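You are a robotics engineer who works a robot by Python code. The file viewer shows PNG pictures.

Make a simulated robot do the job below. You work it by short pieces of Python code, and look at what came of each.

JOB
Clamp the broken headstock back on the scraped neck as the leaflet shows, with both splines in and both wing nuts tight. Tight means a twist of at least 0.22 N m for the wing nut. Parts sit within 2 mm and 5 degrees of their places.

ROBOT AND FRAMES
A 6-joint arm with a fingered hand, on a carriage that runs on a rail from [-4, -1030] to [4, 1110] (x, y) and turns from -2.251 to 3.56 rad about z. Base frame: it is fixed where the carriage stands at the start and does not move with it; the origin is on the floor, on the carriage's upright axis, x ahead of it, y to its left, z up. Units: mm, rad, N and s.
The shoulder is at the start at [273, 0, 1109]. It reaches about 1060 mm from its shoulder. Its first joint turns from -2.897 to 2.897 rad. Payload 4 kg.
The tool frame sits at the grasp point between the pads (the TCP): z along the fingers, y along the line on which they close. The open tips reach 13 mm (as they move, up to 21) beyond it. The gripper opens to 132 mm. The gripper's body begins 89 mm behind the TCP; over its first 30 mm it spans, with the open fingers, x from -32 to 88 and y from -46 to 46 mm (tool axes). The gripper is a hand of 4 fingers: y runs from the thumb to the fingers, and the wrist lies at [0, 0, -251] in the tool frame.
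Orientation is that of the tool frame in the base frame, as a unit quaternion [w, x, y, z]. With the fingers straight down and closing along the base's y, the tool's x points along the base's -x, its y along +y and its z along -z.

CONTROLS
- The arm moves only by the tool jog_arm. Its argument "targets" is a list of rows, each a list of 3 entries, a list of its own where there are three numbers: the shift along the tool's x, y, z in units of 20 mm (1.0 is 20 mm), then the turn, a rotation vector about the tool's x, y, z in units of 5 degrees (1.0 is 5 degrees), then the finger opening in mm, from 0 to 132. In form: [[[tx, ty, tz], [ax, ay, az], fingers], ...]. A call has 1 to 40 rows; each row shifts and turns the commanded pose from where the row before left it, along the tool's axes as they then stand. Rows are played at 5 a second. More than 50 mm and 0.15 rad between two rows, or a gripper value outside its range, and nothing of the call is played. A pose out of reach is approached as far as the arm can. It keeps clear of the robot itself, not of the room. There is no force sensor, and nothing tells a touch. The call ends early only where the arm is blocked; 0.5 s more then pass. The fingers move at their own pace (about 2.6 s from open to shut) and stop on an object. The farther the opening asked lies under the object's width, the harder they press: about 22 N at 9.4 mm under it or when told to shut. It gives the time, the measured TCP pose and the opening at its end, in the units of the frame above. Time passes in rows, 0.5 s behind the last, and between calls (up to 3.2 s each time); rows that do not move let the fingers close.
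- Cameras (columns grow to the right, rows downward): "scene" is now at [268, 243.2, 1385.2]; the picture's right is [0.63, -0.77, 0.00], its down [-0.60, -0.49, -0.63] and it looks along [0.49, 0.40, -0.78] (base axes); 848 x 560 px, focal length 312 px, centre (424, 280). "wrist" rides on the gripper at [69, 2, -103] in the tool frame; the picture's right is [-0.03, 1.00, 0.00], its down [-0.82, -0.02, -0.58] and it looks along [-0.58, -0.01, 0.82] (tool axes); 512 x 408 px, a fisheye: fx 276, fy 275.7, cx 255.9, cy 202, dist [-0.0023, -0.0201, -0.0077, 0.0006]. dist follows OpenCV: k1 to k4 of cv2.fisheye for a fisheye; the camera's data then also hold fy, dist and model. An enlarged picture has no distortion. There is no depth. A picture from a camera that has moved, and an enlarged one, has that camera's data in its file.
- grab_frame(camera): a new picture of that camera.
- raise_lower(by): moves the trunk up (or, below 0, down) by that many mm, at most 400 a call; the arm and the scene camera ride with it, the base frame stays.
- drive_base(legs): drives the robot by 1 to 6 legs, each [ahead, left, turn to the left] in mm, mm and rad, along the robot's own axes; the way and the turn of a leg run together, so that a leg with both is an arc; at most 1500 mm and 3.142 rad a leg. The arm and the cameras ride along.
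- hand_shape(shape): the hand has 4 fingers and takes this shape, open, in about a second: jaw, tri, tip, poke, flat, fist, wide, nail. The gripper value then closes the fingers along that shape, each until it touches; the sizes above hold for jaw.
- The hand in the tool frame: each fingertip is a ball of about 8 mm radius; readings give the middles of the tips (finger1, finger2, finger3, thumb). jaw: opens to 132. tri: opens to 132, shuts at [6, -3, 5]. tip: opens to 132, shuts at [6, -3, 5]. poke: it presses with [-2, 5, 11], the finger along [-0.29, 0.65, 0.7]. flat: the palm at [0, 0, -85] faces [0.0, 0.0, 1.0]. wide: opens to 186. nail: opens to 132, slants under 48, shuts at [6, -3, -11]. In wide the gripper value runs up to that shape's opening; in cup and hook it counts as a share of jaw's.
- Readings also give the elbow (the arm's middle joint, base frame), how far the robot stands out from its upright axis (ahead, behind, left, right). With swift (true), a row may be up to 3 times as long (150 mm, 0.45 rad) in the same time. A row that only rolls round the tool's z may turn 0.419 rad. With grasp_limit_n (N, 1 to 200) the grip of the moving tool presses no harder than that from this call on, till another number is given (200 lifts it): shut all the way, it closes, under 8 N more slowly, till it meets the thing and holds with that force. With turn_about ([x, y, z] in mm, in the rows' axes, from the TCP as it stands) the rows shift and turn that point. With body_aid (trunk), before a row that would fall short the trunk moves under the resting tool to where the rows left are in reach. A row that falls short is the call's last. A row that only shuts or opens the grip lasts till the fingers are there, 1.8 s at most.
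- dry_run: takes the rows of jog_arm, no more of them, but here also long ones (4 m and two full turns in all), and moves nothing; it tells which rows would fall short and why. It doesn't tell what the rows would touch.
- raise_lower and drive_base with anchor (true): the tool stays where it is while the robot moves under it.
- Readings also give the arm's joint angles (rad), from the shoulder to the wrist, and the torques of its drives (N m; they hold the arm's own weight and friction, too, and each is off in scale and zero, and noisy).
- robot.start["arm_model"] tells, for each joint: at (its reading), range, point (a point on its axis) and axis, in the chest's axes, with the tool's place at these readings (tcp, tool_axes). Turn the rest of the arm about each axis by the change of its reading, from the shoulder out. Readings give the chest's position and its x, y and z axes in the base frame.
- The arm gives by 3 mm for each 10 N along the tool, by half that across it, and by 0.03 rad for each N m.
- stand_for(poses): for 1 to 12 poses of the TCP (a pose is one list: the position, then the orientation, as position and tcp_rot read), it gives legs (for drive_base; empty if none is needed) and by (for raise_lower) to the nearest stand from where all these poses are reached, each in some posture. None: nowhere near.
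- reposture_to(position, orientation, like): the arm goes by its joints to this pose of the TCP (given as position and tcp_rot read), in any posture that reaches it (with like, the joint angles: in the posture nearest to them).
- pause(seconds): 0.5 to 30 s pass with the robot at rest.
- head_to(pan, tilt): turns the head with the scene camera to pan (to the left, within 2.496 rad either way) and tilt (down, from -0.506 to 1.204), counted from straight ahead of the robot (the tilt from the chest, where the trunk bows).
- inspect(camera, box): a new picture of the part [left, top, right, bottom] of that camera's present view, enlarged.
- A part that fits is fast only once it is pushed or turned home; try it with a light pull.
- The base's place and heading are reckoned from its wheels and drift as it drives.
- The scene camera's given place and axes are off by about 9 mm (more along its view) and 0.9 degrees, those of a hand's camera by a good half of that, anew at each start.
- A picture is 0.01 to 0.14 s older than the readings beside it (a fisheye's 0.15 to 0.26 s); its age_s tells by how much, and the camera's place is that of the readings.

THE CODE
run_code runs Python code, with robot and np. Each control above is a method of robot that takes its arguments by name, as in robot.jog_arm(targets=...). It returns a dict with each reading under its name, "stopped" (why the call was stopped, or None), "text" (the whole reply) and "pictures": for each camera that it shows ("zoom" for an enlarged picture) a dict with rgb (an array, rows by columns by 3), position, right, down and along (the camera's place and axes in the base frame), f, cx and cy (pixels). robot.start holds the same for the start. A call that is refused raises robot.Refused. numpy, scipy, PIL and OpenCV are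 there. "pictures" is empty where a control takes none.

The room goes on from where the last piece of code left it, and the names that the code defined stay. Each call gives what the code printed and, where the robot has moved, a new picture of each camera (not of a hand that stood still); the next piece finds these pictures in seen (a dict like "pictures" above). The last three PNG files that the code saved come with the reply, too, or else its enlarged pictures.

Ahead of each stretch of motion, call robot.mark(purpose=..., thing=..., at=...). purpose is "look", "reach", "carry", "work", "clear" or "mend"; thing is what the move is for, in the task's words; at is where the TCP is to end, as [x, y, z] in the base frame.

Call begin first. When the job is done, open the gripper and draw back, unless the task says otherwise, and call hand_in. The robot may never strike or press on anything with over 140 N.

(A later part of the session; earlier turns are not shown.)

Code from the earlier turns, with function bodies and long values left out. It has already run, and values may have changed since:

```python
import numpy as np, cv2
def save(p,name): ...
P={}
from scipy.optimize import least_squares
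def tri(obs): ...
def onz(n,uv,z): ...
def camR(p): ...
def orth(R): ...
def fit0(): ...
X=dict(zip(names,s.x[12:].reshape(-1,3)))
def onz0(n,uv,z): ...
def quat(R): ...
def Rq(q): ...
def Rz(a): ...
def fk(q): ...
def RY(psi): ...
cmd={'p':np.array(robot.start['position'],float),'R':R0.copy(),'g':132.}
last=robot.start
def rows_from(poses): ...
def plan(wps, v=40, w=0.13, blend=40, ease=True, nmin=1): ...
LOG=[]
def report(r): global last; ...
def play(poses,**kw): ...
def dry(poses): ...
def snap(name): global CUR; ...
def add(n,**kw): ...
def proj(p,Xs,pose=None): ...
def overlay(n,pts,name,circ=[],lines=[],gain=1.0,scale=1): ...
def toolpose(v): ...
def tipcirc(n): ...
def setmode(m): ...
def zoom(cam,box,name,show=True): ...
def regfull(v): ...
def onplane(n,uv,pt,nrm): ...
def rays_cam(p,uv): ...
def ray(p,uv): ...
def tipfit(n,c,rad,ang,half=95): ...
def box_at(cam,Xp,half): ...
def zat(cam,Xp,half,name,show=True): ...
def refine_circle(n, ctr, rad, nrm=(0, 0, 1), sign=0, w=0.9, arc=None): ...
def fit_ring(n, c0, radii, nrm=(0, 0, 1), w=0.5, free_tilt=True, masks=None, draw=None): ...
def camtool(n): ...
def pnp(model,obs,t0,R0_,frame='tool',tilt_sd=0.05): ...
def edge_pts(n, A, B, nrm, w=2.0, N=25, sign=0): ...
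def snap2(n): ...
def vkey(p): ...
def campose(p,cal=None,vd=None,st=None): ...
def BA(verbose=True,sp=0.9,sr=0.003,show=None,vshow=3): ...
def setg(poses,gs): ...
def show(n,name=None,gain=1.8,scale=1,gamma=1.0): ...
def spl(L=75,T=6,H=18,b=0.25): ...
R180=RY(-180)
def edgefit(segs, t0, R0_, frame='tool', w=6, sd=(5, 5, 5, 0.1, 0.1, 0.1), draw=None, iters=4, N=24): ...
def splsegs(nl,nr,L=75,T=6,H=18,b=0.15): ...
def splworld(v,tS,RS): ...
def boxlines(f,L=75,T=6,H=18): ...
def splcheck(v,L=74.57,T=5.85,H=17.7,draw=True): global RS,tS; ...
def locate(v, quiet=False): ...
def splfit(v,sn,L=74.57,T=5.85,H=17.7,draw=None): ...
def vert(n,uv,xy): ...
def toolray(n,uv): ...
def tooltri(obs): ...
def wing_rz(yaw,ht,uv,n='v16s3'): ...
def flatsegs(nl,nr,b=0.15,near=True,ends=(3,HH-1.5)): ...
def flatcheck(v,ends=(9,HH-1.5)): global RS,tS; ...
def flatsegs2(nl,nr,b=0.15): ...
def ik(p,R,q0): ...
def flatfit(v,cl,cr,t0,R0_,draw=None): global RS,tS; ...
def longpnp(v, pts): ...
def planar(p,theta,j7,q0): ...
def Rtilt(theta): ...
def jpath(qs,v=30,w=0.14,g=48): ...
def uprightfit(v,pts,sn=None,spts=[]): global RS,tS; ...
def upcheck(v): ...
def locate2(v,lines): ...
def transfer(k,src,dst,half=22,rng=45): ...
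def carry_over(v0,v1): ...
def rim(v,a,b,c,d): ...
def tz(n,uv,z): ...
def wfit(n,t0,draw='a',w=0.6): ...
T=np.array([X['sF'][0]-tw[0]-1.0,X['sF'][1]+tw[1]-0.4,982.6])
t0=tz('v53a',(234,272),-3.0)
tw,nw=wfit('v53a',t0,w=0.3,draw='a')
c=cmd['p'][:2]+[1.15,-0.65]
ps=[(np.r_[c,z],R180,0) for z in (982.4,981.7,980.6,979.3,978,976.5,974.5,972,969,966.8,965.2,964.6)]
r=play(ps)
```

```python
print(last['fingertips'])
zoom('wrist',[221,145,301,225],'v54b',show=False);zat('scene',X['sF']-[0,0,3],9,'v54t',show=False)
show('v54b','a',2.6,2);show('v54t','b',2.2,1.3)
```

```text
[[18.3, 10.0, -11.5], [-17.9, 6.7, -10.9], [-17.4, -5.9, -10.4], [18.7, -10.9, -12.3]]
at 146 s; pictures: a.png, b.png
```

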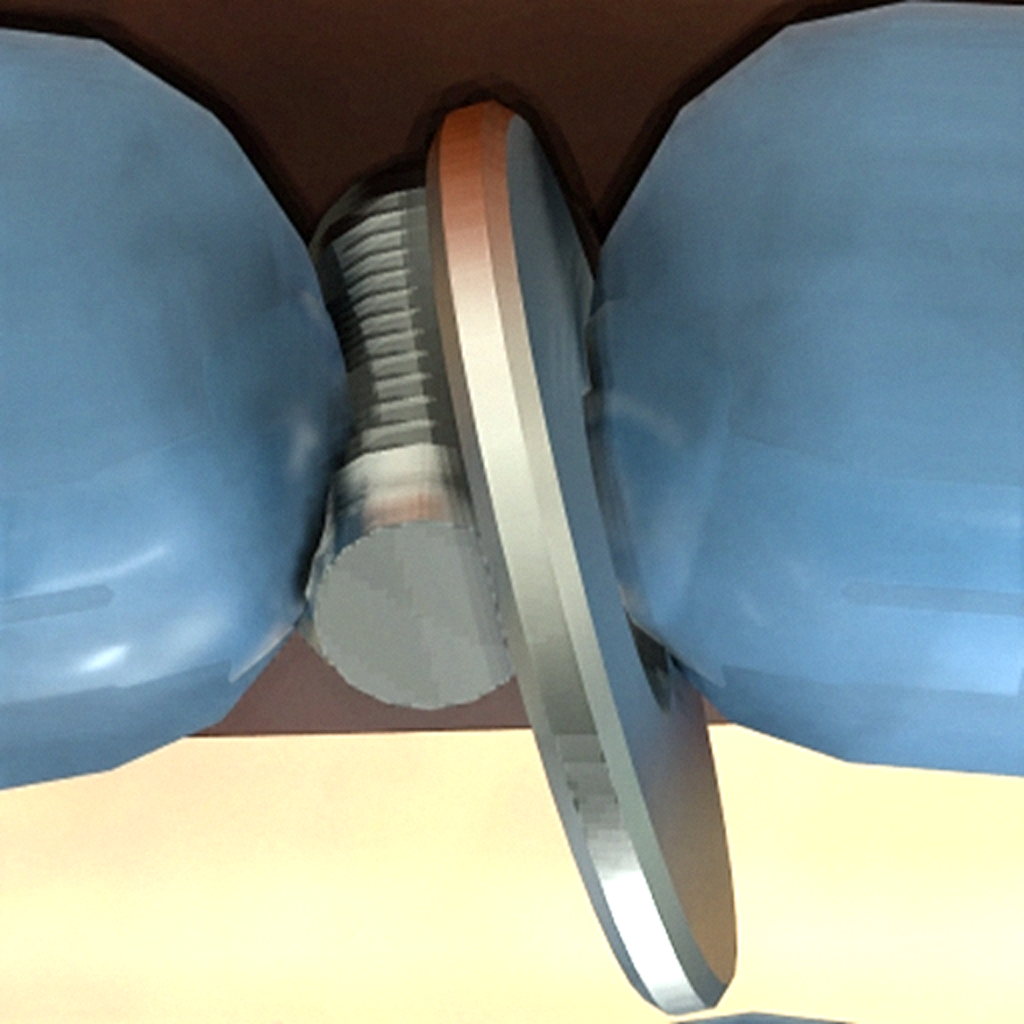

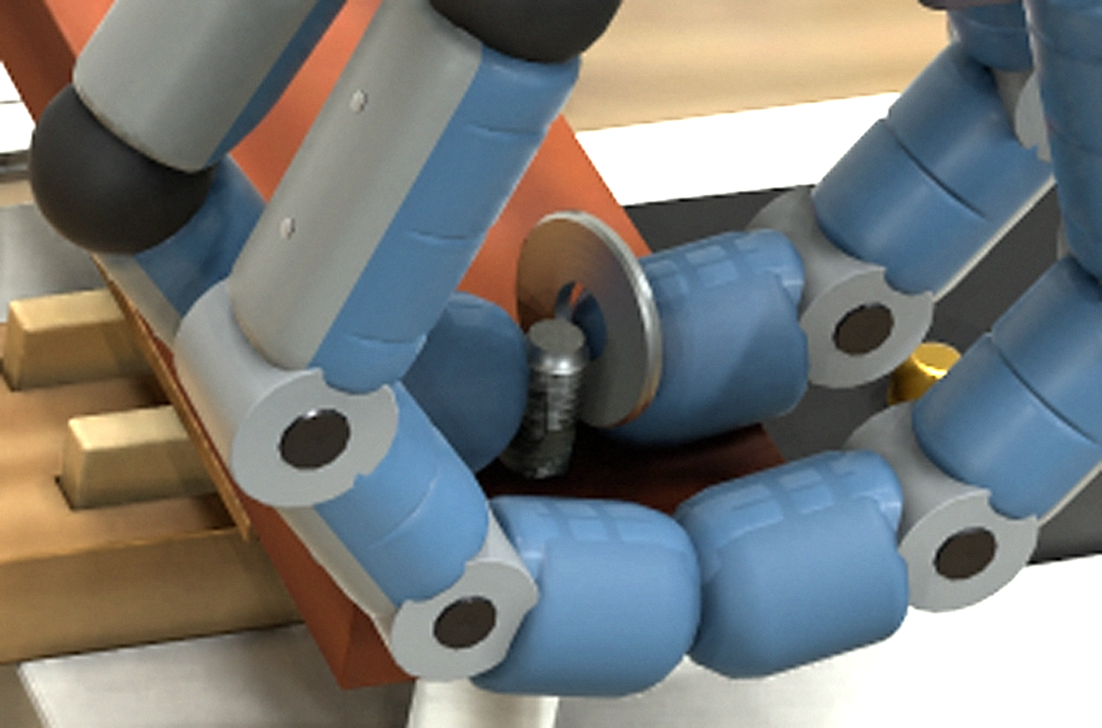

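```python
ptsS=np.array([(519,275),(525,245),(545,222),(570,218),(600,240),(625,280),(643,330),(645,380),(635,412),(615,427),(585,415)])/1.3
ptsW=np.array([(508,150),(510,200),(530,330),(570,520),(620,720),(670,890),(722,985),(737,950),(725,820),(700,690),(590,260),(560,175),(525,115)])/2
add('v54b',sF=(413/2,615/2));locate('v54')
def ringpts(c,n,r,dz):
    a=np.cross(n,[0,0,1.]) if abs(n[2])<0.95 else np.cross(n,[0,1.,0]);a/=np.linalg.norm(a);b=np.cross(n,a);t=np.linspace(0,2*np.pi,720)
    return c+n*dz+r*(np.outer(np.cos(t),a)+np.outer(np.sin(t),b))
def f(x):
    n=np.array([x[3],1,x[4]]);n/=np.linalg.norm(n);r=[]
    for nm,pts,dz,s in (('v54t',ptsS,1,1.5),('v54b',ptsW,-1,2)):
        u=proj(P[nm],ringpts(x[:3],n,11.62,dz));r+=[np.min(np.linalg.norm(u-q,axis=1))/s for q in pts]
    return np.array(r)
s=least_squares(f,[806,306,980,-0.25,0],diff_step=None,x_scale=[1,1,1,.1,.1]);print(s.x,np.round(s.fun,1))
n=np.array([s.x[3],1,s.x[4]]);n/=np.linalg.norm(n);cw=s.x[:3];print(n,X['sF'],toolpose('v54')[0])
overlay('v54t',[X['sF']],'a',[(cw+n,11.62,n),(cw+n,4.42,n)],gain=2,scale=1);overlay('v54b',[X['sF']],'b',[(cw-n,11.62,n),(cw-n,4.42,n)],gain=2,scale=1)
```

```text
v54 corr [-0.03 -1.58 -0.02] [ 0.01 -0.   -0.01] res {'sF': [0.1, -0.0]}
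[808.22 307.32 980.64  -0.25  -0.01] [0.7 0.1 0.2 0.5 1.3 2.5 1.5 0.7 0.6 0.7 3.4 0.2 0.2 0.3 0.8 0.7 0.2 0.3 0.7 0.6 0.1 0.4 0.3 1.4]
[-0.25  0.97 -0.01] [806.43 311.98 980.49] [790.76 309.47 963.68]
at 146 s; pictures: a.png, b.png
```

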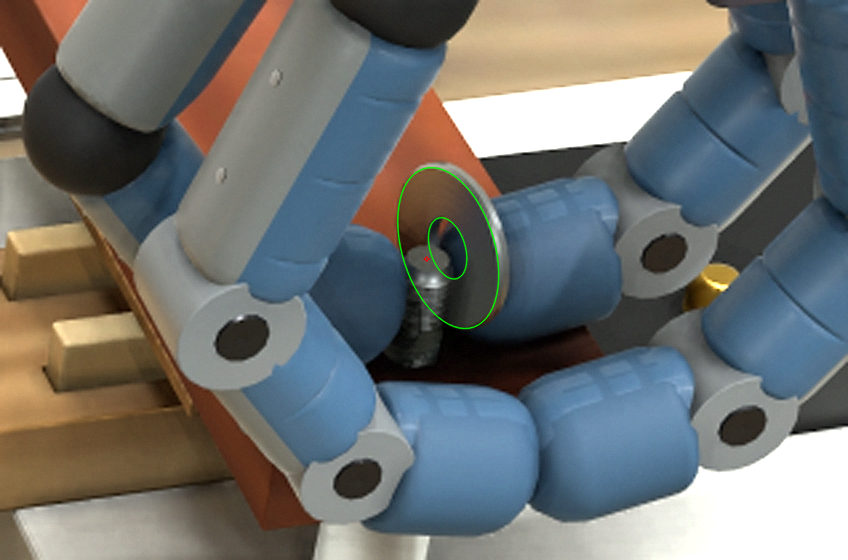

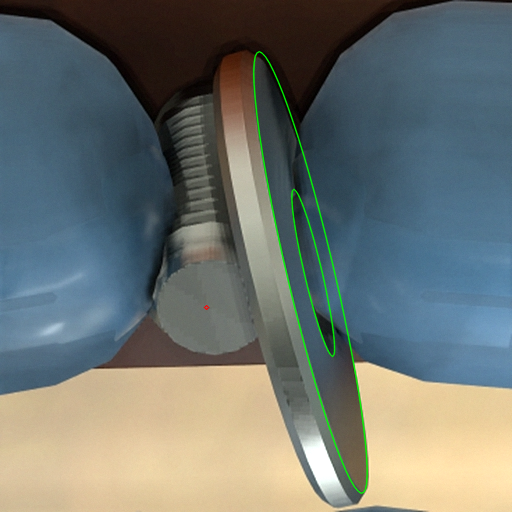

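```python
robot.mark(purpose='mend',thing='washer',at=[791,310,990])
p0=cmd['p'].copy()
r=play([(p0+[0,0,z],R180,0) for z in (0.8,1.8,2.8,3.6,3.6)]);print(r['fingertips'])
snap2('v55');zoom('wrist',[221,145,301,225],'v55b',show=False);zat('scene',X['sF']-[0,0,3],9,'v55t',show=False)
show('v55b','a',2.6,1);show('v55t','b',2.2,1)
```

```text
t 147.3 stop None pos [790.1 309.6 966.8] err [-1.08 -0.29 -1.4 ] roterr(deg) [-0.11  0.11 -0.34] grip 1.2
  q [0.204, 0.503, 0.0, 1.873, -0.002, 0.766, 1.372] tau [-0.29, -24.14, -0.18, -7.89, -0.02, 0.18, -0.01] chest [272.7, 417.8, 1107.4]
[[18.1, 9.0, -11.2], [-18.5, 4.8, -10.6], [-18.3, -5.6, -10.5], [17.6, -11.1, -11.3]]
at 147 s; pictures: scene, wrist, a.png, b.png
```

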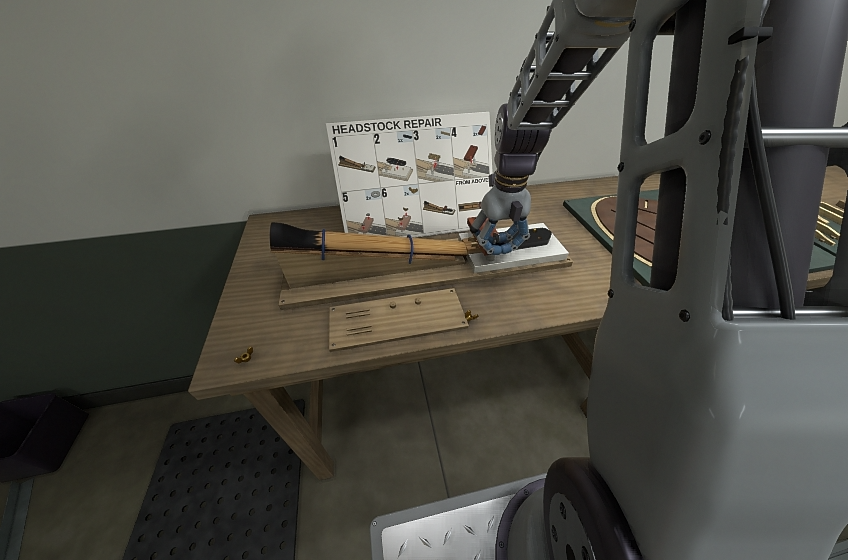

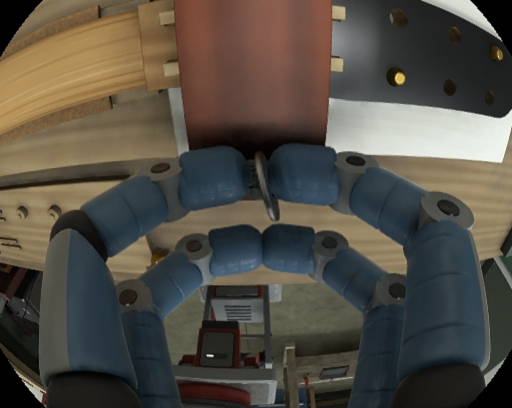

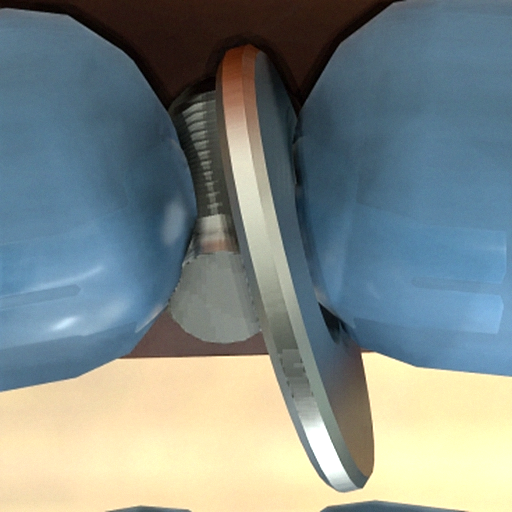

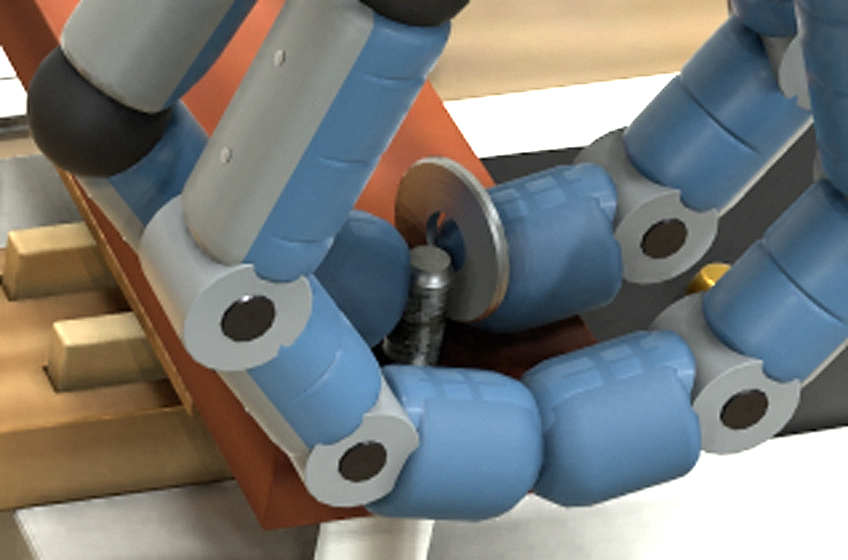

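```python
p0=cmd['p'].copy()
r=play([(p0+[0,0,z],R180,0) for z in (0.8,1.6,2.4,3.2,4,4.8,5.6,6.4,7.2,8,8)]);print(r['fingertips'])
snap2('v56');zoom('wrist',[221,145,301,225],'v56b',show=False);zat('scene',X['sF']-[0,0,3],9,'v56t',show=False)
show('v56b','a',2.6,1);show('v56t','b',2.2,1)
```

```text
t 149.8 stop None pos [791.5 311.2 976. ] err [ 0.32  1.31 -0.2 ] roterr(deg) [-0.11 -0.   -0.34] grip 0.2
  q [0.204, 0.489, 0.0, 1.869, -0.002, 0.784, 1.374] tau [-0.2, -22.38, -0.21, -7.41, 0.09, 0.03, -0.01] chest [272.6, 417.7, 1107.5]
[[17.7, 8.1, -11.0], [-18.0, 5.2, -9.7], [-18.3, -5.6, -10.5], [18.1, -9.8, -11.2]]
at 150 s; pictures: scene, wrist, a.png, b.png
```

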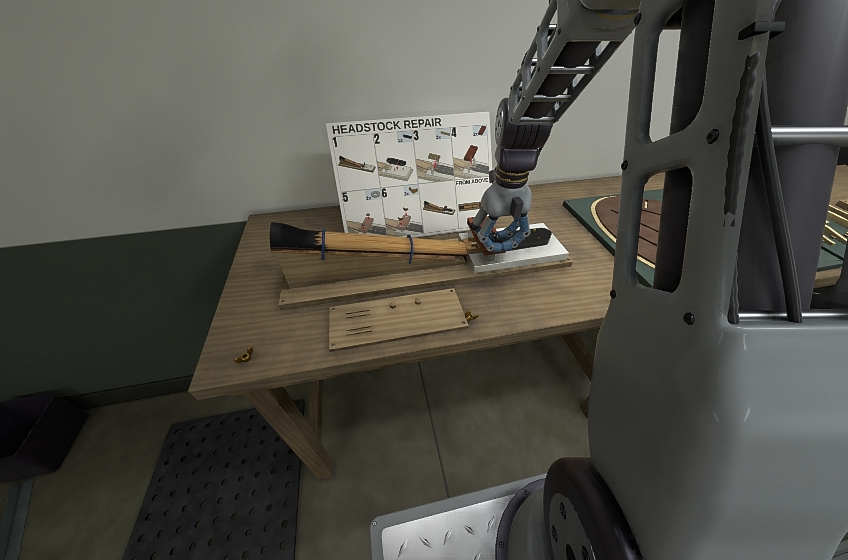

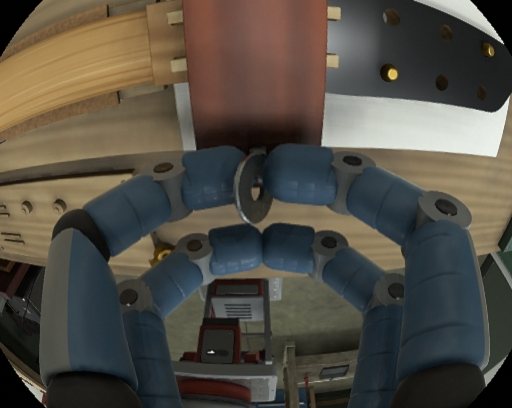

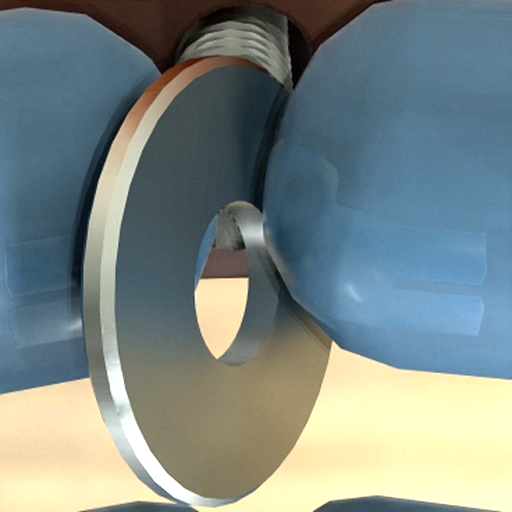

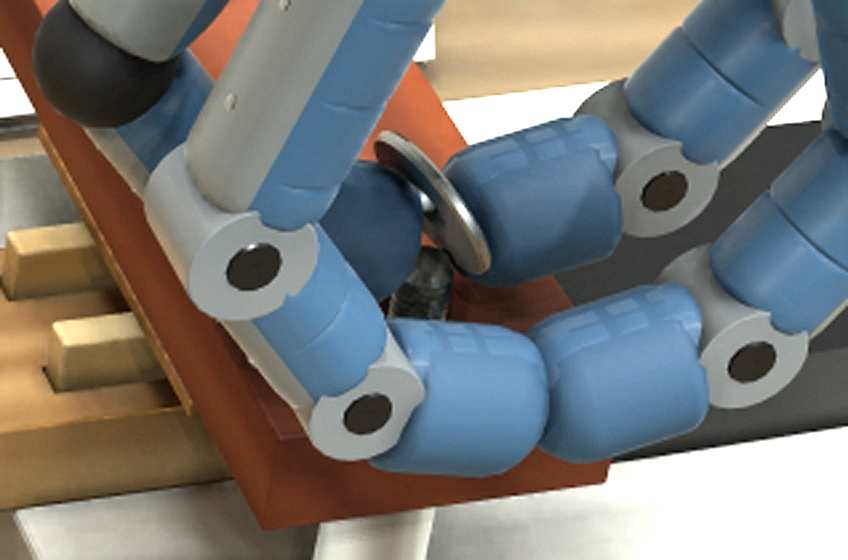

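```python
p0=cmd['p'].copy()
r=play([(p0+[0,0,z],R180,0) for z in (0.8,1.6,2.4,3.2,4,5,6.2,7.5,8.5)]);print(r['fingertips'])
snap2('v57');zoom('wrist',[221,145,301,225],'v57b',show=False);zat('scene',X['sF']+[0,0,8],9,'v57t',show=False)
show('v57b','a',2.6,2);show('v57t','b',2.2,1)
```

```text
t 151.9 stop None pos [790.2 310.9 984. ] err [-0.98  1.01 -0.7 ] roterr(deg) [ 0.    0.   -0.11] grip 0.2
  q [0.204, 0.476, 0.0, 1.864, -0.002, 0.801, 1.372] tau [0.19, -22.45, -0.08, -7.57, 0.03, 0.08, -0.04] chest [272.6, 417.8, 1107.5]
[[18.3, 6.6, -11.4], [-18.2, 5.5, -9.5], [-18.3, -5.6, -10.5], [18.0, -8.1, -12.8]]
at 152 s; pictures: scene, wrist, a.png, b.png
```

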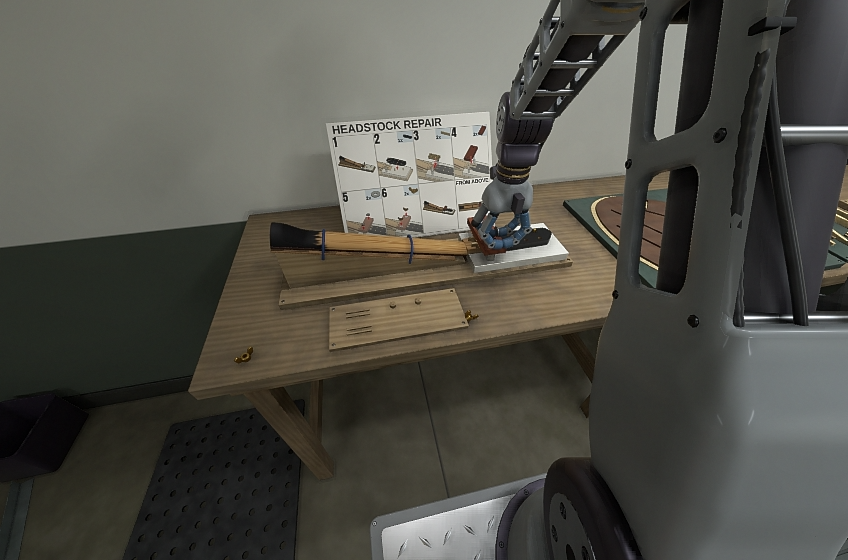

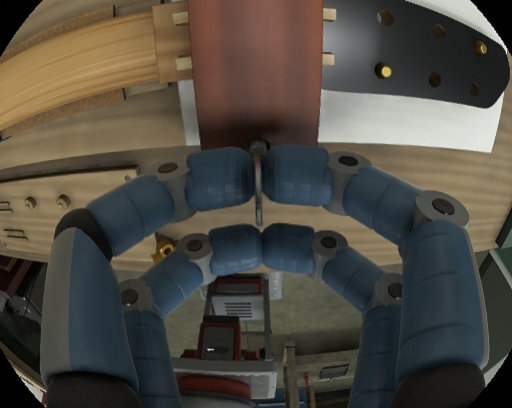

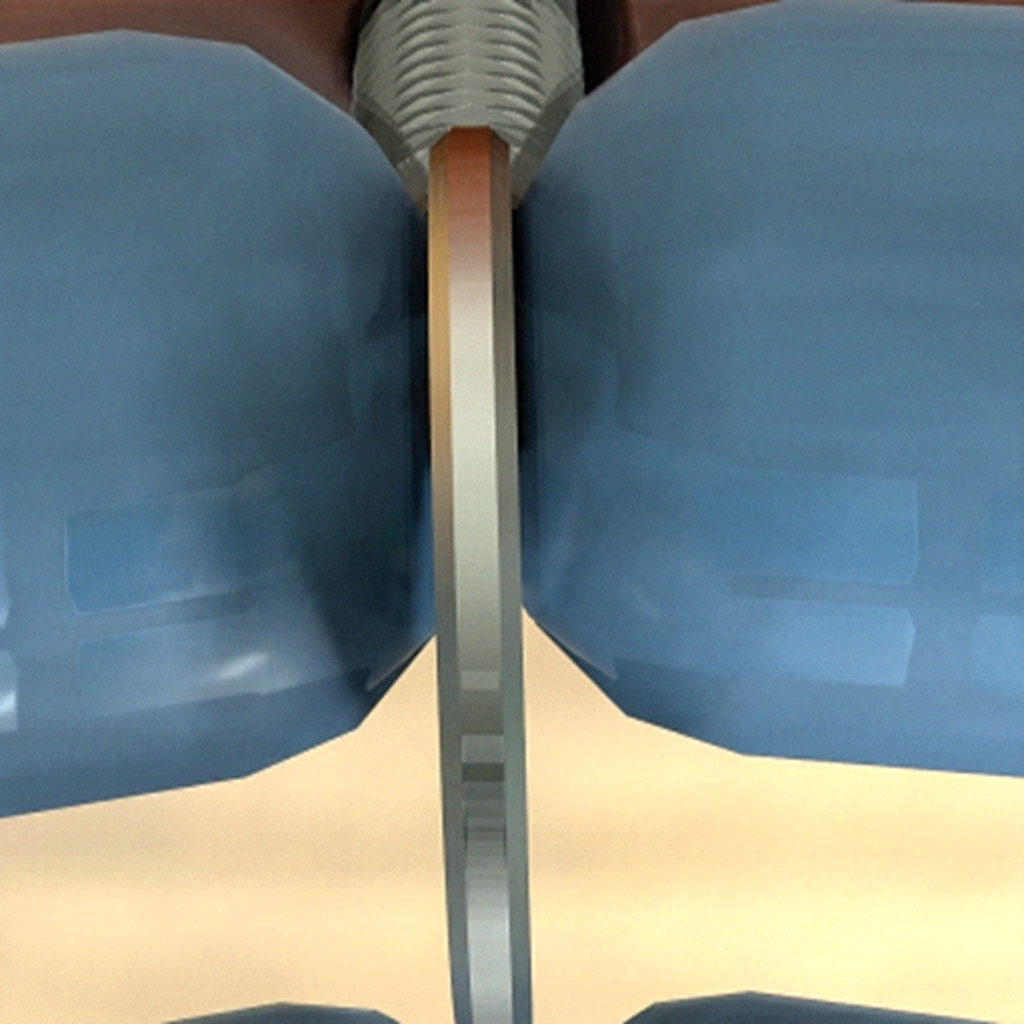

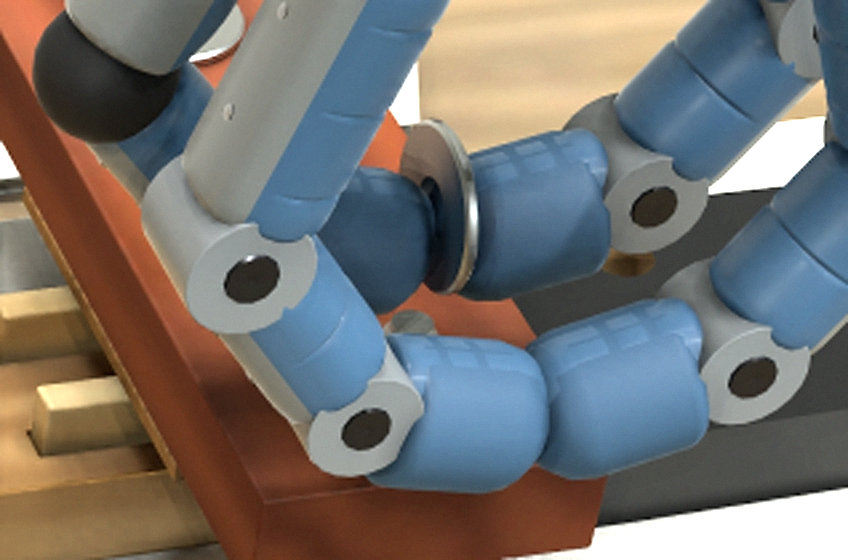

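```python
zoom('wrist',[211,140,311,240],'v57c',show=False)
p,R=toolpose('v57')
ptsS=np.array([(402,160),(406,135),(420,123),(440,135),(457,170),(465,215),(463,260),(452,288),(438,288)])
def f(x):
    n=np.array([0,1,0.]);c=np.array([x[0],p[1]+0.5+x[2],x[1]]);u=proj(P['v57t'],ringpts(c,n,11.62,1));r=[np.min(np.linalg.norm(u-q,axis=1))/1.5 for q in ptsS]
    u=proj(P['v57b'],ringpts(c,n,12,0));r.append((u[:,1].min()-63)/2);r.append(x[2]/2);return r
s=least_squares(f,[806,999,0]);print(s.x,np.round(s.fun,1),p,'tool',s.x[0]-p[0],p[2]-s.x[1])
```

```text
[ 806.61 1000.04   -0.72] [ 1.5  1.1  0.1  1.8  1.   0.2  0.8  1.8  2.9 -0.  -0.4] [790.79 311.55 984.  ] tool 15.822007391153647 -16.03709029771551
at 152 s; pictures: 492_zoom.png
```

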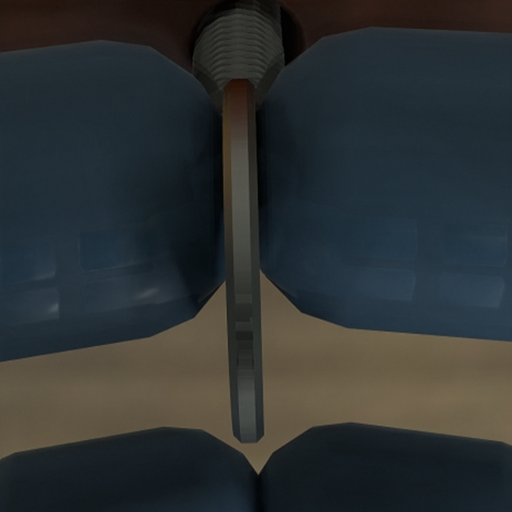

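```python
robot.mark(purpose='mend',thing='washer',at=[690,300,877.3])
ps=plan([((785,310,993),R180,0),((735,298,990),R180,0),((692,289,925),R180,0),((690,288,888),R180,0)],v=24,blend=20)
ps+=[(np.array([690,288,z]),R180,0) for z in (883,879.5,877.8,877.3)]
print(np.array([p[0] for p in ps]).round())
r=play(ps)
snap2('v58');zat('scene',cmd['p']+[16,0,10],14,'v58t',show=False);show('v58t','b',2.2,1)
```

```text
[[787. 310. 990.]
 [773. 307. 992.]
 [752. 302. 991.]
 [734. 298. 984.]
 [720. 295. 968.]
 [708. 292. 950.]
 [697. 290. 931.]
 [691. 289. 911.]
 [690. 288. 895.]
 [690. 288. 888.]
 [690. 288. 883.]
 [690. 288. 880.]
 [690. 288. 878.]
 [690. 288. 877.]]
t 155.0 stop None pos [689.8 287.3 877.8] err [-0.2 -0.7  0.5] roterr(deg) [-0.    0.11 -0.11] grip 0.2
  q [0.302, 0.524, 0.0, 2.197, -0.005, 0.421, 1.278] tau [-0.17, -19.38, -0.19, -4.55, -0.14, 0.05, 0.09] chest [272.6, 417.8, 1107.5]
at 155 s; pictures: scene, wrist, b.png
```

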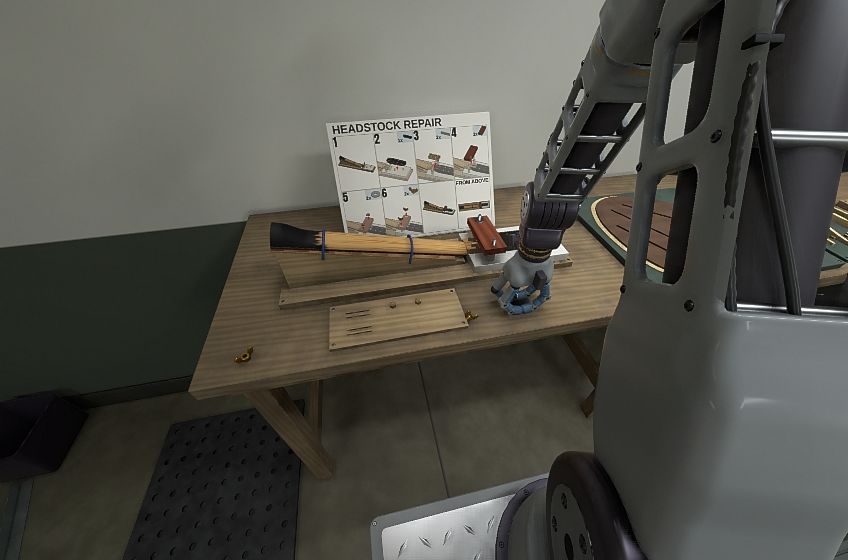

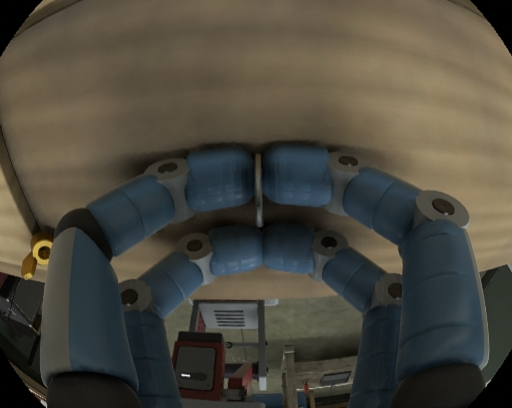

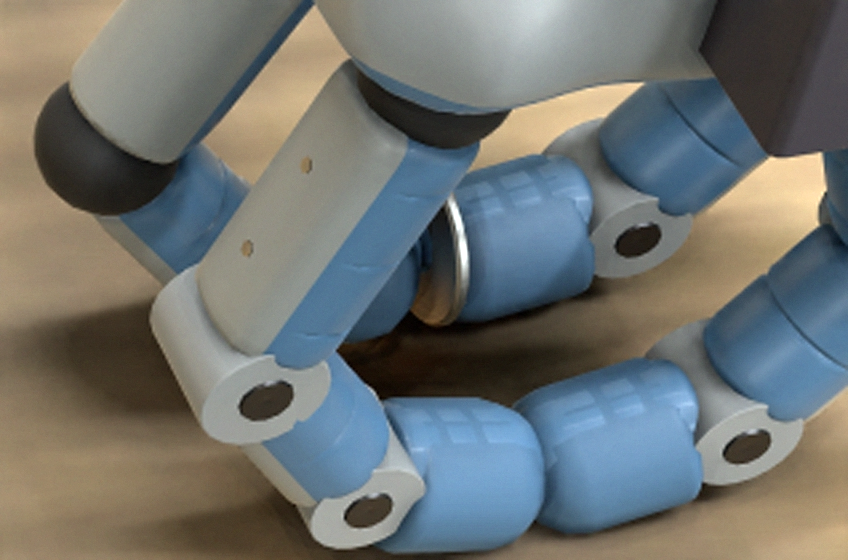

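```python
r=play([(cmd['p'],R180,11)]);print(r['fingertips'])
snap2('v59');zoom('wrist',[211,135,311,235],'v59c',show=False);show('v59c','a',2.2,1);zat('scene',cmd['p']+[16,0,10],14,'v59t',show=False);show('v59t','b',2.2,1)
```

```text
t 156.4 stop None pos [689.7 287.3 877.5] err [-0.3 -0.7  0.2] roterr(deg) [-0.    0.11 -0.11] grip 9.4
  q [0.302, 0.525, 0.0, 2.197, -0.003, 0.419, 1.278] tau [-0.09, -20.3, 0.02, -4.75, -0.02, 0.04, 0.06] chest [272.6, 417.8, 1107.5]
[[17.9, 12.5, -11.9], [-18.4, 11.5, -9.4], [-17.7, -12.7, -9.7], [18.2, -12.0, -12.0]]
at 156 s; pictures: scene, wrist, a.png, b.png
```

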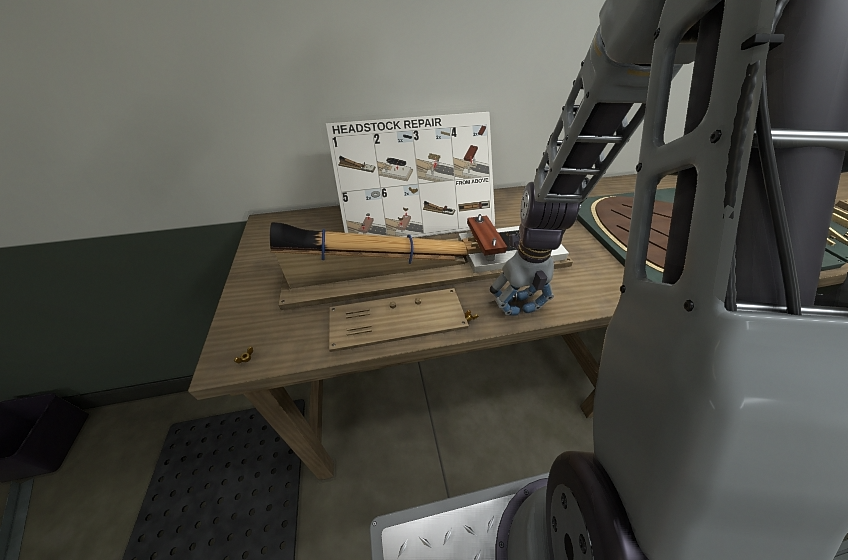

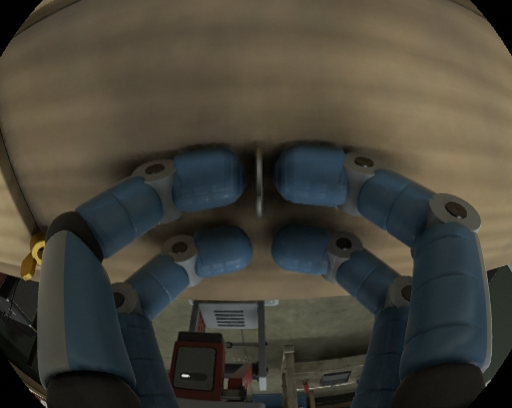

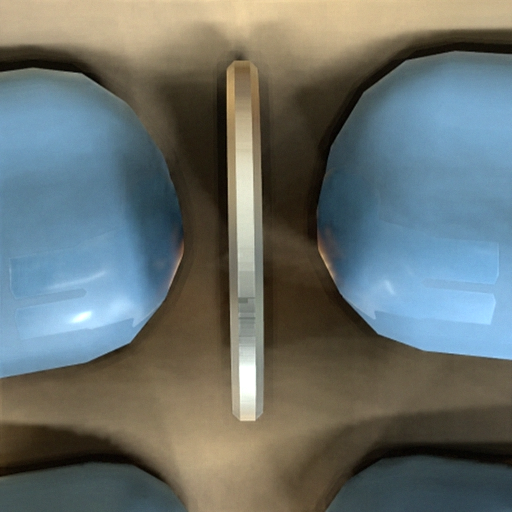

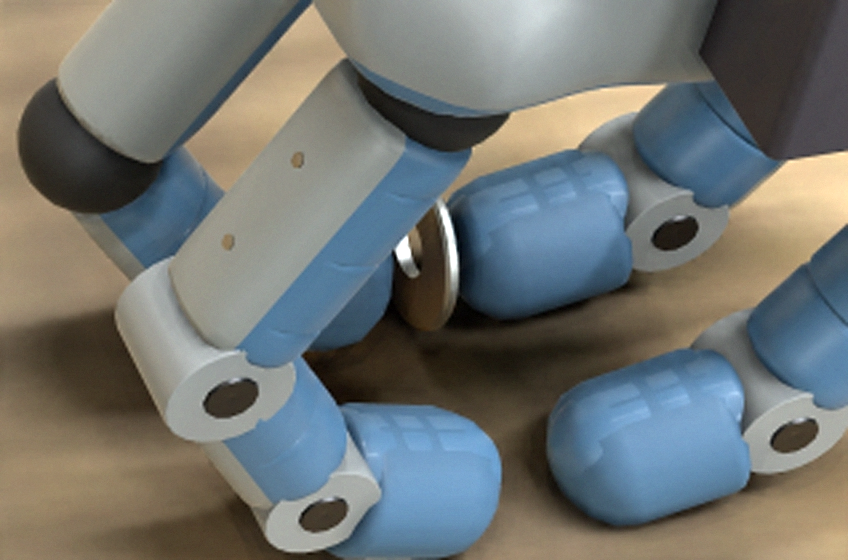

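```python
p0=cmd['p'].copy()
ps=[(p0+[0,2,0.8],R180,11),(p0+[0,5,1.5],R180,11),(p0+[0,7.5,2],R180,11),(p0+[0,9,2],R180,33),(p0+[0,10.5,2],R180,33),(p0+[0,11.8,2.3],R180,33),(p0+[0,13,2.8],R180,33)]
r=play(ps);r=robot.pause(seconds=0.5);report(r);print(r['fingertips'])
snap2('v60');zoom('wrist',[206,115,316,225],'v60a');zat('scene',cmd['p']+[16,0,10],14,'v60t',show=False);show('v60t','b',2.2,1)
```

```text
t 158.2 stop None pos [690.8 300.6 879.2] err [ 0.8 -0.4 -0.9] roterr(deg) [ 0.    0.   -0.11] grip 32.2
  q [0.274, 0.517, 0.0, 2.211, -0.003, 0.414, 1.306] tau [0.33, -20.34, -0.08, -5.22, 0.0, 0.1, -0.05] chest [272.6, 417.8, 1107.5]
t 158.7 stop None pos [690.9 300.5 879.2] err [ 0.9 -0.5 -0.9] roterr(deg) [ 0.    0.   -0.11] grip 32.2
  q [0.274, 0.517, 0.0, 2.211, -0.003, 0.414, 1.306] tau [-0.14, -20.2, -0.08, -4.95, -0.06, -0.01, 0.02] chest [272.6, 417.8, 1107.5]
[[18.0, 24.0, -11.8], [-17.7, 25.0, -10.4], [-17.8, -24.7, -10.8], [17.7, -24.3, -11.1]]
at 159 s; pictures: scene, wrist, v60a.png, b.png
```

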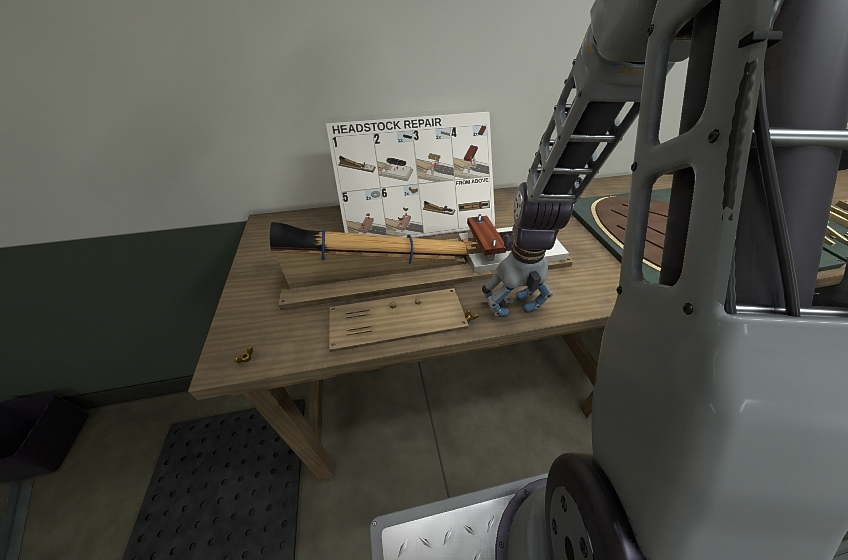

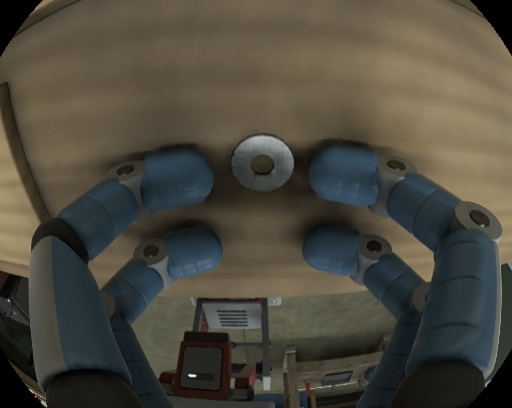

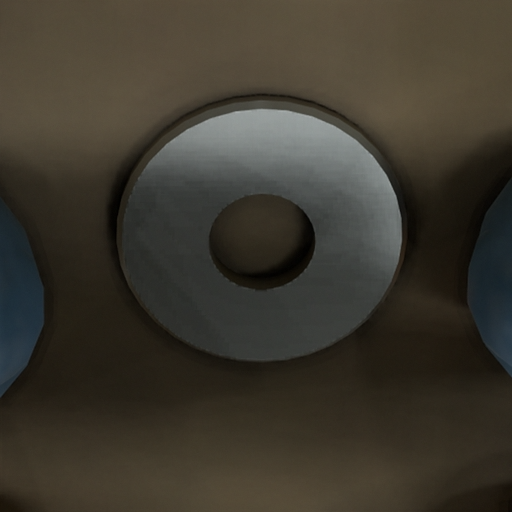

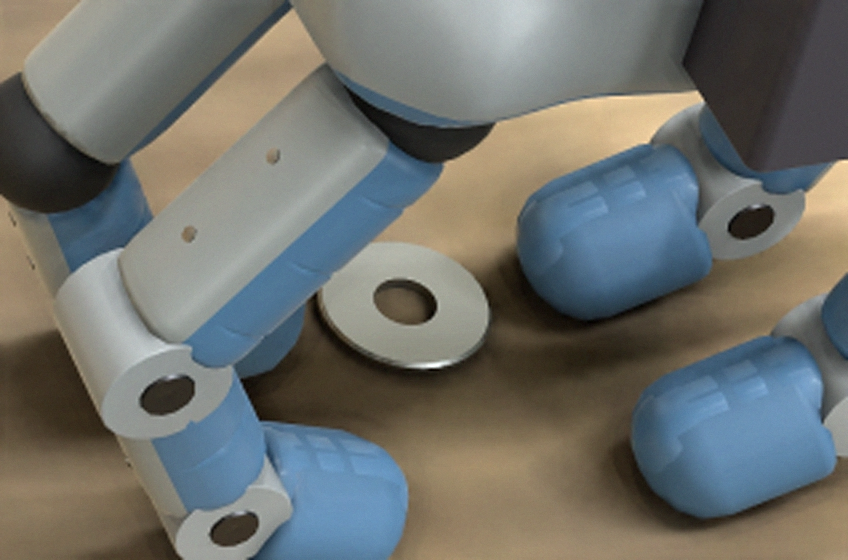

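```python
t0=tz('v60a',(262,243),-1.7);p,R=toolpose('v60')
c,nn,e=fit_ring('v60a',p+R@t0,[(11.62,0),(4.42,0)],w=0.35,free_tilt=False);t=R.T@(c-p);print(t0,t,c,e)
cc=cmd['p'][:2]+[t[0]-17.6,-(t[1]+0.3)];zs=c[2]-2;print(cc,zs)
assert abs(zs-879.3)<1.2 and np.linalg.norm(cc-cmd['p'][:2])<3
r=play([(np.r_[cc,z],R180,33) for z in (878.3,876,874.5,874.2)])
r=play([(cmd['p'],R180,0)]*4,grasp_limit_n=5);f=np.array(r['fingertips']);print(f)
if 30<f[0,1]-f[3,1]<36:
    robot.mark(purpose='carry',thing='washer',at=[789,311.5,964])
    p0=cmd['p'].copy();r=play([(p0+[0,0,z],R180,0) for z in (4,11,19,27)]);print(r['fingertips'])
snap2('v61');zoom('wrist',[221,130,301,210],'v61a')
```

```text
[17.75  1.03 -1.7 ] [17.92  1.02 -2.05] [709.41 300.09 881.25] 0.017692146035141576
[690.32 299.68] 879.2504994195949
t 160.0 stop None pos [691.8 298.8 876.8] err [ 1.48 -0.88  2.6 ] roterr(deg) [-0.11 -0.   -0.34] grip 33.6
  q [0.276, 0.524, 0.0, 2.208, -0.002, 0.41, 1.302] tau [0.73, -15.53, -0.12, -2.79, -0.32, 0.15, 0.02] chest [272.4, 417.9, 1107.5]
t 161.3 stop None pos [691.2 299.  876. ] err [ 0.88 -0.68  1.8 ] roterr(deg) [-0.11 -0.34 -0.23] grip 14.4
  q [0.278, 0.522, 0.0, 2.21, -0.002, 0.405, 1.3] tau [-0.1, -15.34, -0.04, -3.09, -0.04, 0.13, 0.02] chest [272.4, 417.7, 1107.5]
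[[ 18.   15.6 -10.6]
 [-17.5  11.5 -11.2]
 [-18.2 -11.3 -10.8]
 [ 19.3 -17.8 -11.1]]
t 162.6 stop None pos [690.1 300.3 900.1] err [-0.22  0.62 -1.1 ] roterr(deg) [-0.11 -0.   -0.11] grip 0.0
  q [0.276, 0.469, 0.0, 2.206, -0.003, 0.466, 1.304] tau [0.26, -19.96, -0.3, -5.08, -0.05, -0.08, -0.05] chest [272.6, 417.8, 1107.4]
[[17.3, 6.9, -9.8], [-17.8, 6.4, -10.3], [-18.2, -5.7, -10.1], [19.2, -7.3, -11.3]]
at 163 s; pictures: scene, wrist, v61a.png
```

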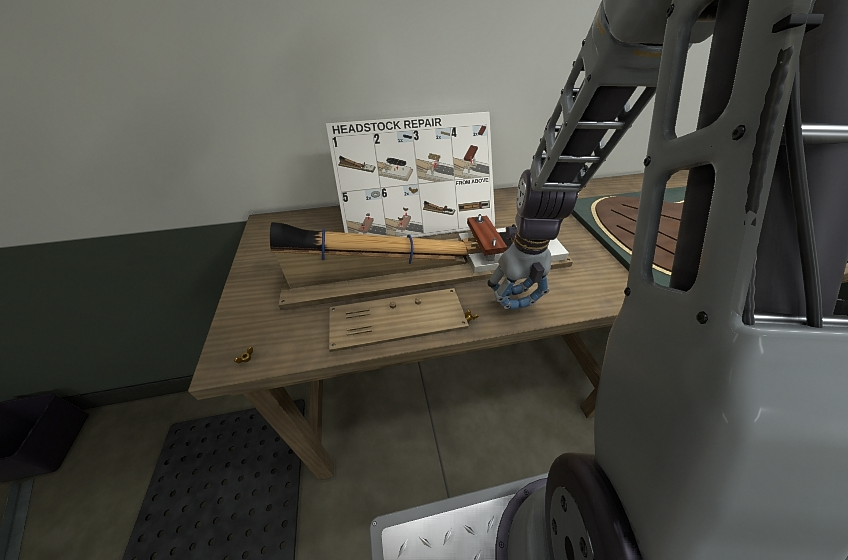

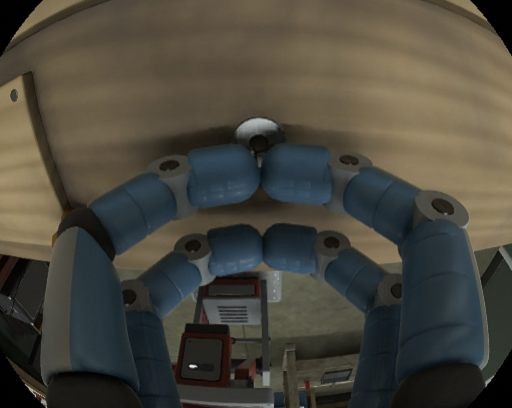

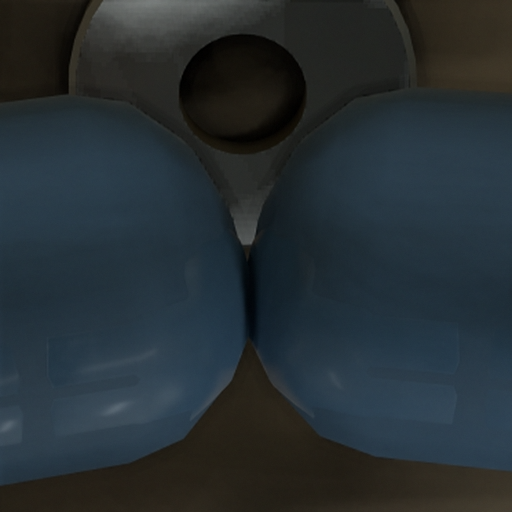

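```python
zoom('wrist',[219,100,299,180],'v61b')
t0=tz('v61b',(255,282),19);p,R=toolpose('v61');print(t0,p)
for l in LOG[-32:]:
    if l.get('shape')=='nail': print(l['t'],l['position'],l['grip_width'],l['fingertips'],l['joint torques'][1],l['joint torques'][3],l['joint torques'][5])
```

```text
[18.4 -0.1 19. ] [690.69 300.95 900.1 ]
110.9 [857.3, 306.0, 1006.2] 126.1 [[18.5, 72.7, 5.0], [-16.9, 72.8, 5.9], [-18.3, -72.8, 5.0], [18.3, -74.1, 6.7]] -25.16 -8.41 0.01
113.6 [827.1, 186.0, 957.7] 34.6 [[18.3, 25.4, -10.8], [-17.9, 25.3, -11.3], [-17.2, -24.8, -11.3], [18.1, -27.9, -10.6]] -26.81 -7.72 -0.03
114.1 [827.1, 186.0, 957.8] 34.0 [[18.3, 25.4, -10.8], [-17.9, 25.3, -11.3], [-17.2, -24.8, -11.3], [17.8, -24.8, -10.7]] -26.27 -7.98 0.0
115.9 [826.5, 184.4, 932.4] 34.6 [[18.5, 24.4, -10.8], [-17.9, 25.3, -11.3], [-17.2, -24.8, -11.3], [17.8, -24.8, -10.7]] -23.33 -6.65 -0.28
116.6 [826.7, 184.4, 932.3] 24.9 [[17.8, 19.1, -11.3], [-18.7, 18.5, -11.2], [-18.2, -17.7, -10.9], [17.6, -19.9, -10.8]] -24.03 -6.5 0.09
117.9 [824.5, 186.4, 960.1] 1.2 [[18.0, 10.1, -10.8], [-18.0, 5.8, -10.4], [-18.4, -6.8, -10.1], [18.5, -9.4, -11.4]] -25.98 -8.3 0.12
119.6 [826.3, 185.9, 932.4] 30.9 [[18.0, 23.3, -11.5], [-18.1, 24.7, -10.8], [-18.1, -23.3, -10.8], [17.9, -23.0, -11.3]] -23.48 -5.1 0.24
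120.9 [826.1, 186.0, 931.8] 11.3 [[17.9, 15.0, -11.4], [-18.8, 8.1, -9.7], [-18.3, -8.9, -11.0], [18.2, -18.6, -12.2]] -23.61 -6.56 0.21
122.2 [825.0, 187.2, 956.9] 8.0 [[17.4, 15.9, -10.1], [-17.0, 6.6, -11.9], [-17.9, -5.4, -11.8], [17.9, -15.5, -9.5]] -26.07 -7.75 0.06
125.2 [890.3, 310.9, 982.3] 8.0 [[17.4, 15.9, -10.1], [-17.0, 6.6, -11.9], [-17.9, -5.4, -11.8], [17.9, -15.5, -9.5]] -27.45 -8.67 -0.05
125.7 [890.3, 310.9, 982.5] 8.0 [[17.4, 15.9, -10.1], [-17.0, 6.6, -11.9], [-17.9, -5.4, -11.8], [17.9, -15.5, -9.5]] -27.42 -8.3 -0.01
127.2 [888.3, 311.2, 976.8] 8.0 [[17.4, 15.9, -10.1], [-17.0, 6.6, -11.9], [-17.9, -5.4, -11.8], [17.9, -15.5, -9.5]] -27.49 -8.27 0.0
128.6 [889.3, 310.6, 963.8] 7.9 [[17.4, 15.9, -10.1], [-17.0, 6.6, -11.9], [-17.9, -5.4, -11.8], [17.9, -15.5, -9.5]] -27.3 -7.97 -0.06
131.0 [889.3, 310.3, 969.2] 32.4 [[18.1, 24.3, -11.0], [-18.3, 24.5, -10.8], [-18.4, -24.3, -10.3], [18.1, -24.1, -11.1]] -27.22 -8.0 -0.09
134.6 [672.7, 112.4, 898.0] 32.4 [[18.1, 24.3, -11.0], [-18.3, 24.5, -10.8], [-18.4, -24.3, -10.3], [18.1, -24.1, -11.1]] -23.32 -5.79 0.08
135.1 [672.7, 112.5, 898.0] 32.4 [[18.1, 24.3, -11.0], [-18.3, 24.5, -10.8], [-18.4, -24.3, -10.3], [18.1, -24.1, -11.1]] -23.1 -6.23 0.04
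136.7 [673.6, 112.2, 875.6] 32.7 [[18.1, 24.3, -11.0], [-18.3, 24.5, -10.8], [-18.4, -24.3, -10.3], [18.1, -24.1, -11.1]] -19.97 -5.13 -0.39
138.0 [674.6, 113.2, 876.0] 13.3 [[17.8, 14.9, -11.5], [-17.9, 8.9, -10.7], [-17.4, -9.1, -11.3], [17.6, -17.9, -12.0]] -19.05 -4.01 0.31
139.3 [673.3, 114.8, 901.1] 7.5 [[17.3, 14.8, -10.0], [-17.9, 6.7, -10.9], [-18.0, -5.2, -12.3], [17.7, -16.6, -9.6]] -22.85 -6.01 0.02
142.7 [787.9, 311.5, 981.6] 7.5 [[17.3, 14.8, -10.0], [-17.9, 6.7, -10.9], [-17.4, -5.9, -10.4], [17.7, -16.6, -9.6]] -22.59 -7.46 -0.04
143.2 [788.0, 311.4, 981.7] 7.5 [[17.3, 14.8, -10.0], [-17.9, 6.7, -10.9], [-17.4, -5.9, -10.4], [17.7, -16.6, -9.6]] -22.47 -7.65 0.02
146.1 [790.2, 310.4, 963.7] 3.4 [[18.3, 10.0, -11.5], [-17.9, 6.7, -10.9], [-17.4, -5.9, -10.4], [18.7, -10.9, -12.3]] -21.74 -6.76 0.18
147.3 [790.1, 309.6, 966.8] 1.2 [[18.1, 9.0, -11.2], [-18.5, 4.8, -10.6], [-18.3, -5.6, -10.5], [17.6, -11.1, -11.3]] -24.14 -7.89 0.18
149.8 [791.5, 311.2, 976.0] 0.2 [[17.7, 8.1, -11.0], [-18.0, 5.2, -9.7], [-18.3, -5.6, -10.5], [18.1, -9.8, -11.2]] -22.38 -7.41 0.03
151.9 [790.2, 310.9, 984.0] 0.2 [[18.3, 6.6, -11.4], [-18.2, 5.5, -9.5], [-18.3, -5.6, -10.5], [18.0, -8.1, -12.8]] -22.45 -7.57 0.08
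155.0 [689.8, 287.3, 877.8] 0.2 [[18.3, 6.6, -11.4], [-18.2, 5.5, -9.5], [-18.3, -5.6, -10.5], [18.0, -8.1, -12.8]] -19.38 -4.55 0.05
156.4 [689.7, 287.3, 877.5] 9.4 [[17.9, 12.5, -11.9], [-18.4, 11.5, -9.4], [-17.7, -12.7, -9.7], [18.2, -12.0, -12.0]] -20.3 -4.75 0.04
158.2 [690.8, 300.6, 879.2] 32.2 [[18.0, 24.0, -11.8], [-17.7, 25.0, -10.4], [-17.8, -24.7, -10.8], [17.7, -24.3, -11.1]] -20.34 -5.22 0.1
158.7 [690.9, 300.5, 879.2] 32.2 [[18.0, 24.0, -11.8], [-17.7, 25.0, -10.4], [-17.8, -24.7, -10.8], [17.7, -24.3, -11.1]] -20.2 -4.95 -0.01
160.0 [691.8, 298.8, 876.8] 33.6 [[18.0, 24.0, -11.8], [-18.0, 24.1, -11.0], [-17.8, -25.5, -11.1], [17.7, -24.3, -11.1]] -15.53 -2.79 0.15
161.3 [691.2, 299.0, 876.0] 14.4 [[18.0, 15.6, -10.6], [-17.5, 11.5, -11.2], [-18.2, -11.3, -10.8], [19.3, -17.8, -11.1]] -15.34 -3.09 0.13
162.6 [690.1, 300.3, 900.1] 0.0 [[17.3, 6.9, -9.8], [-17.8, 6.4, -10.3], [-18.2, -5.7, -10.1], [19.2, -7.3, -11.3]] -19.96 -5.08 -0.08
at 163 s; pictures: v61b.png
```

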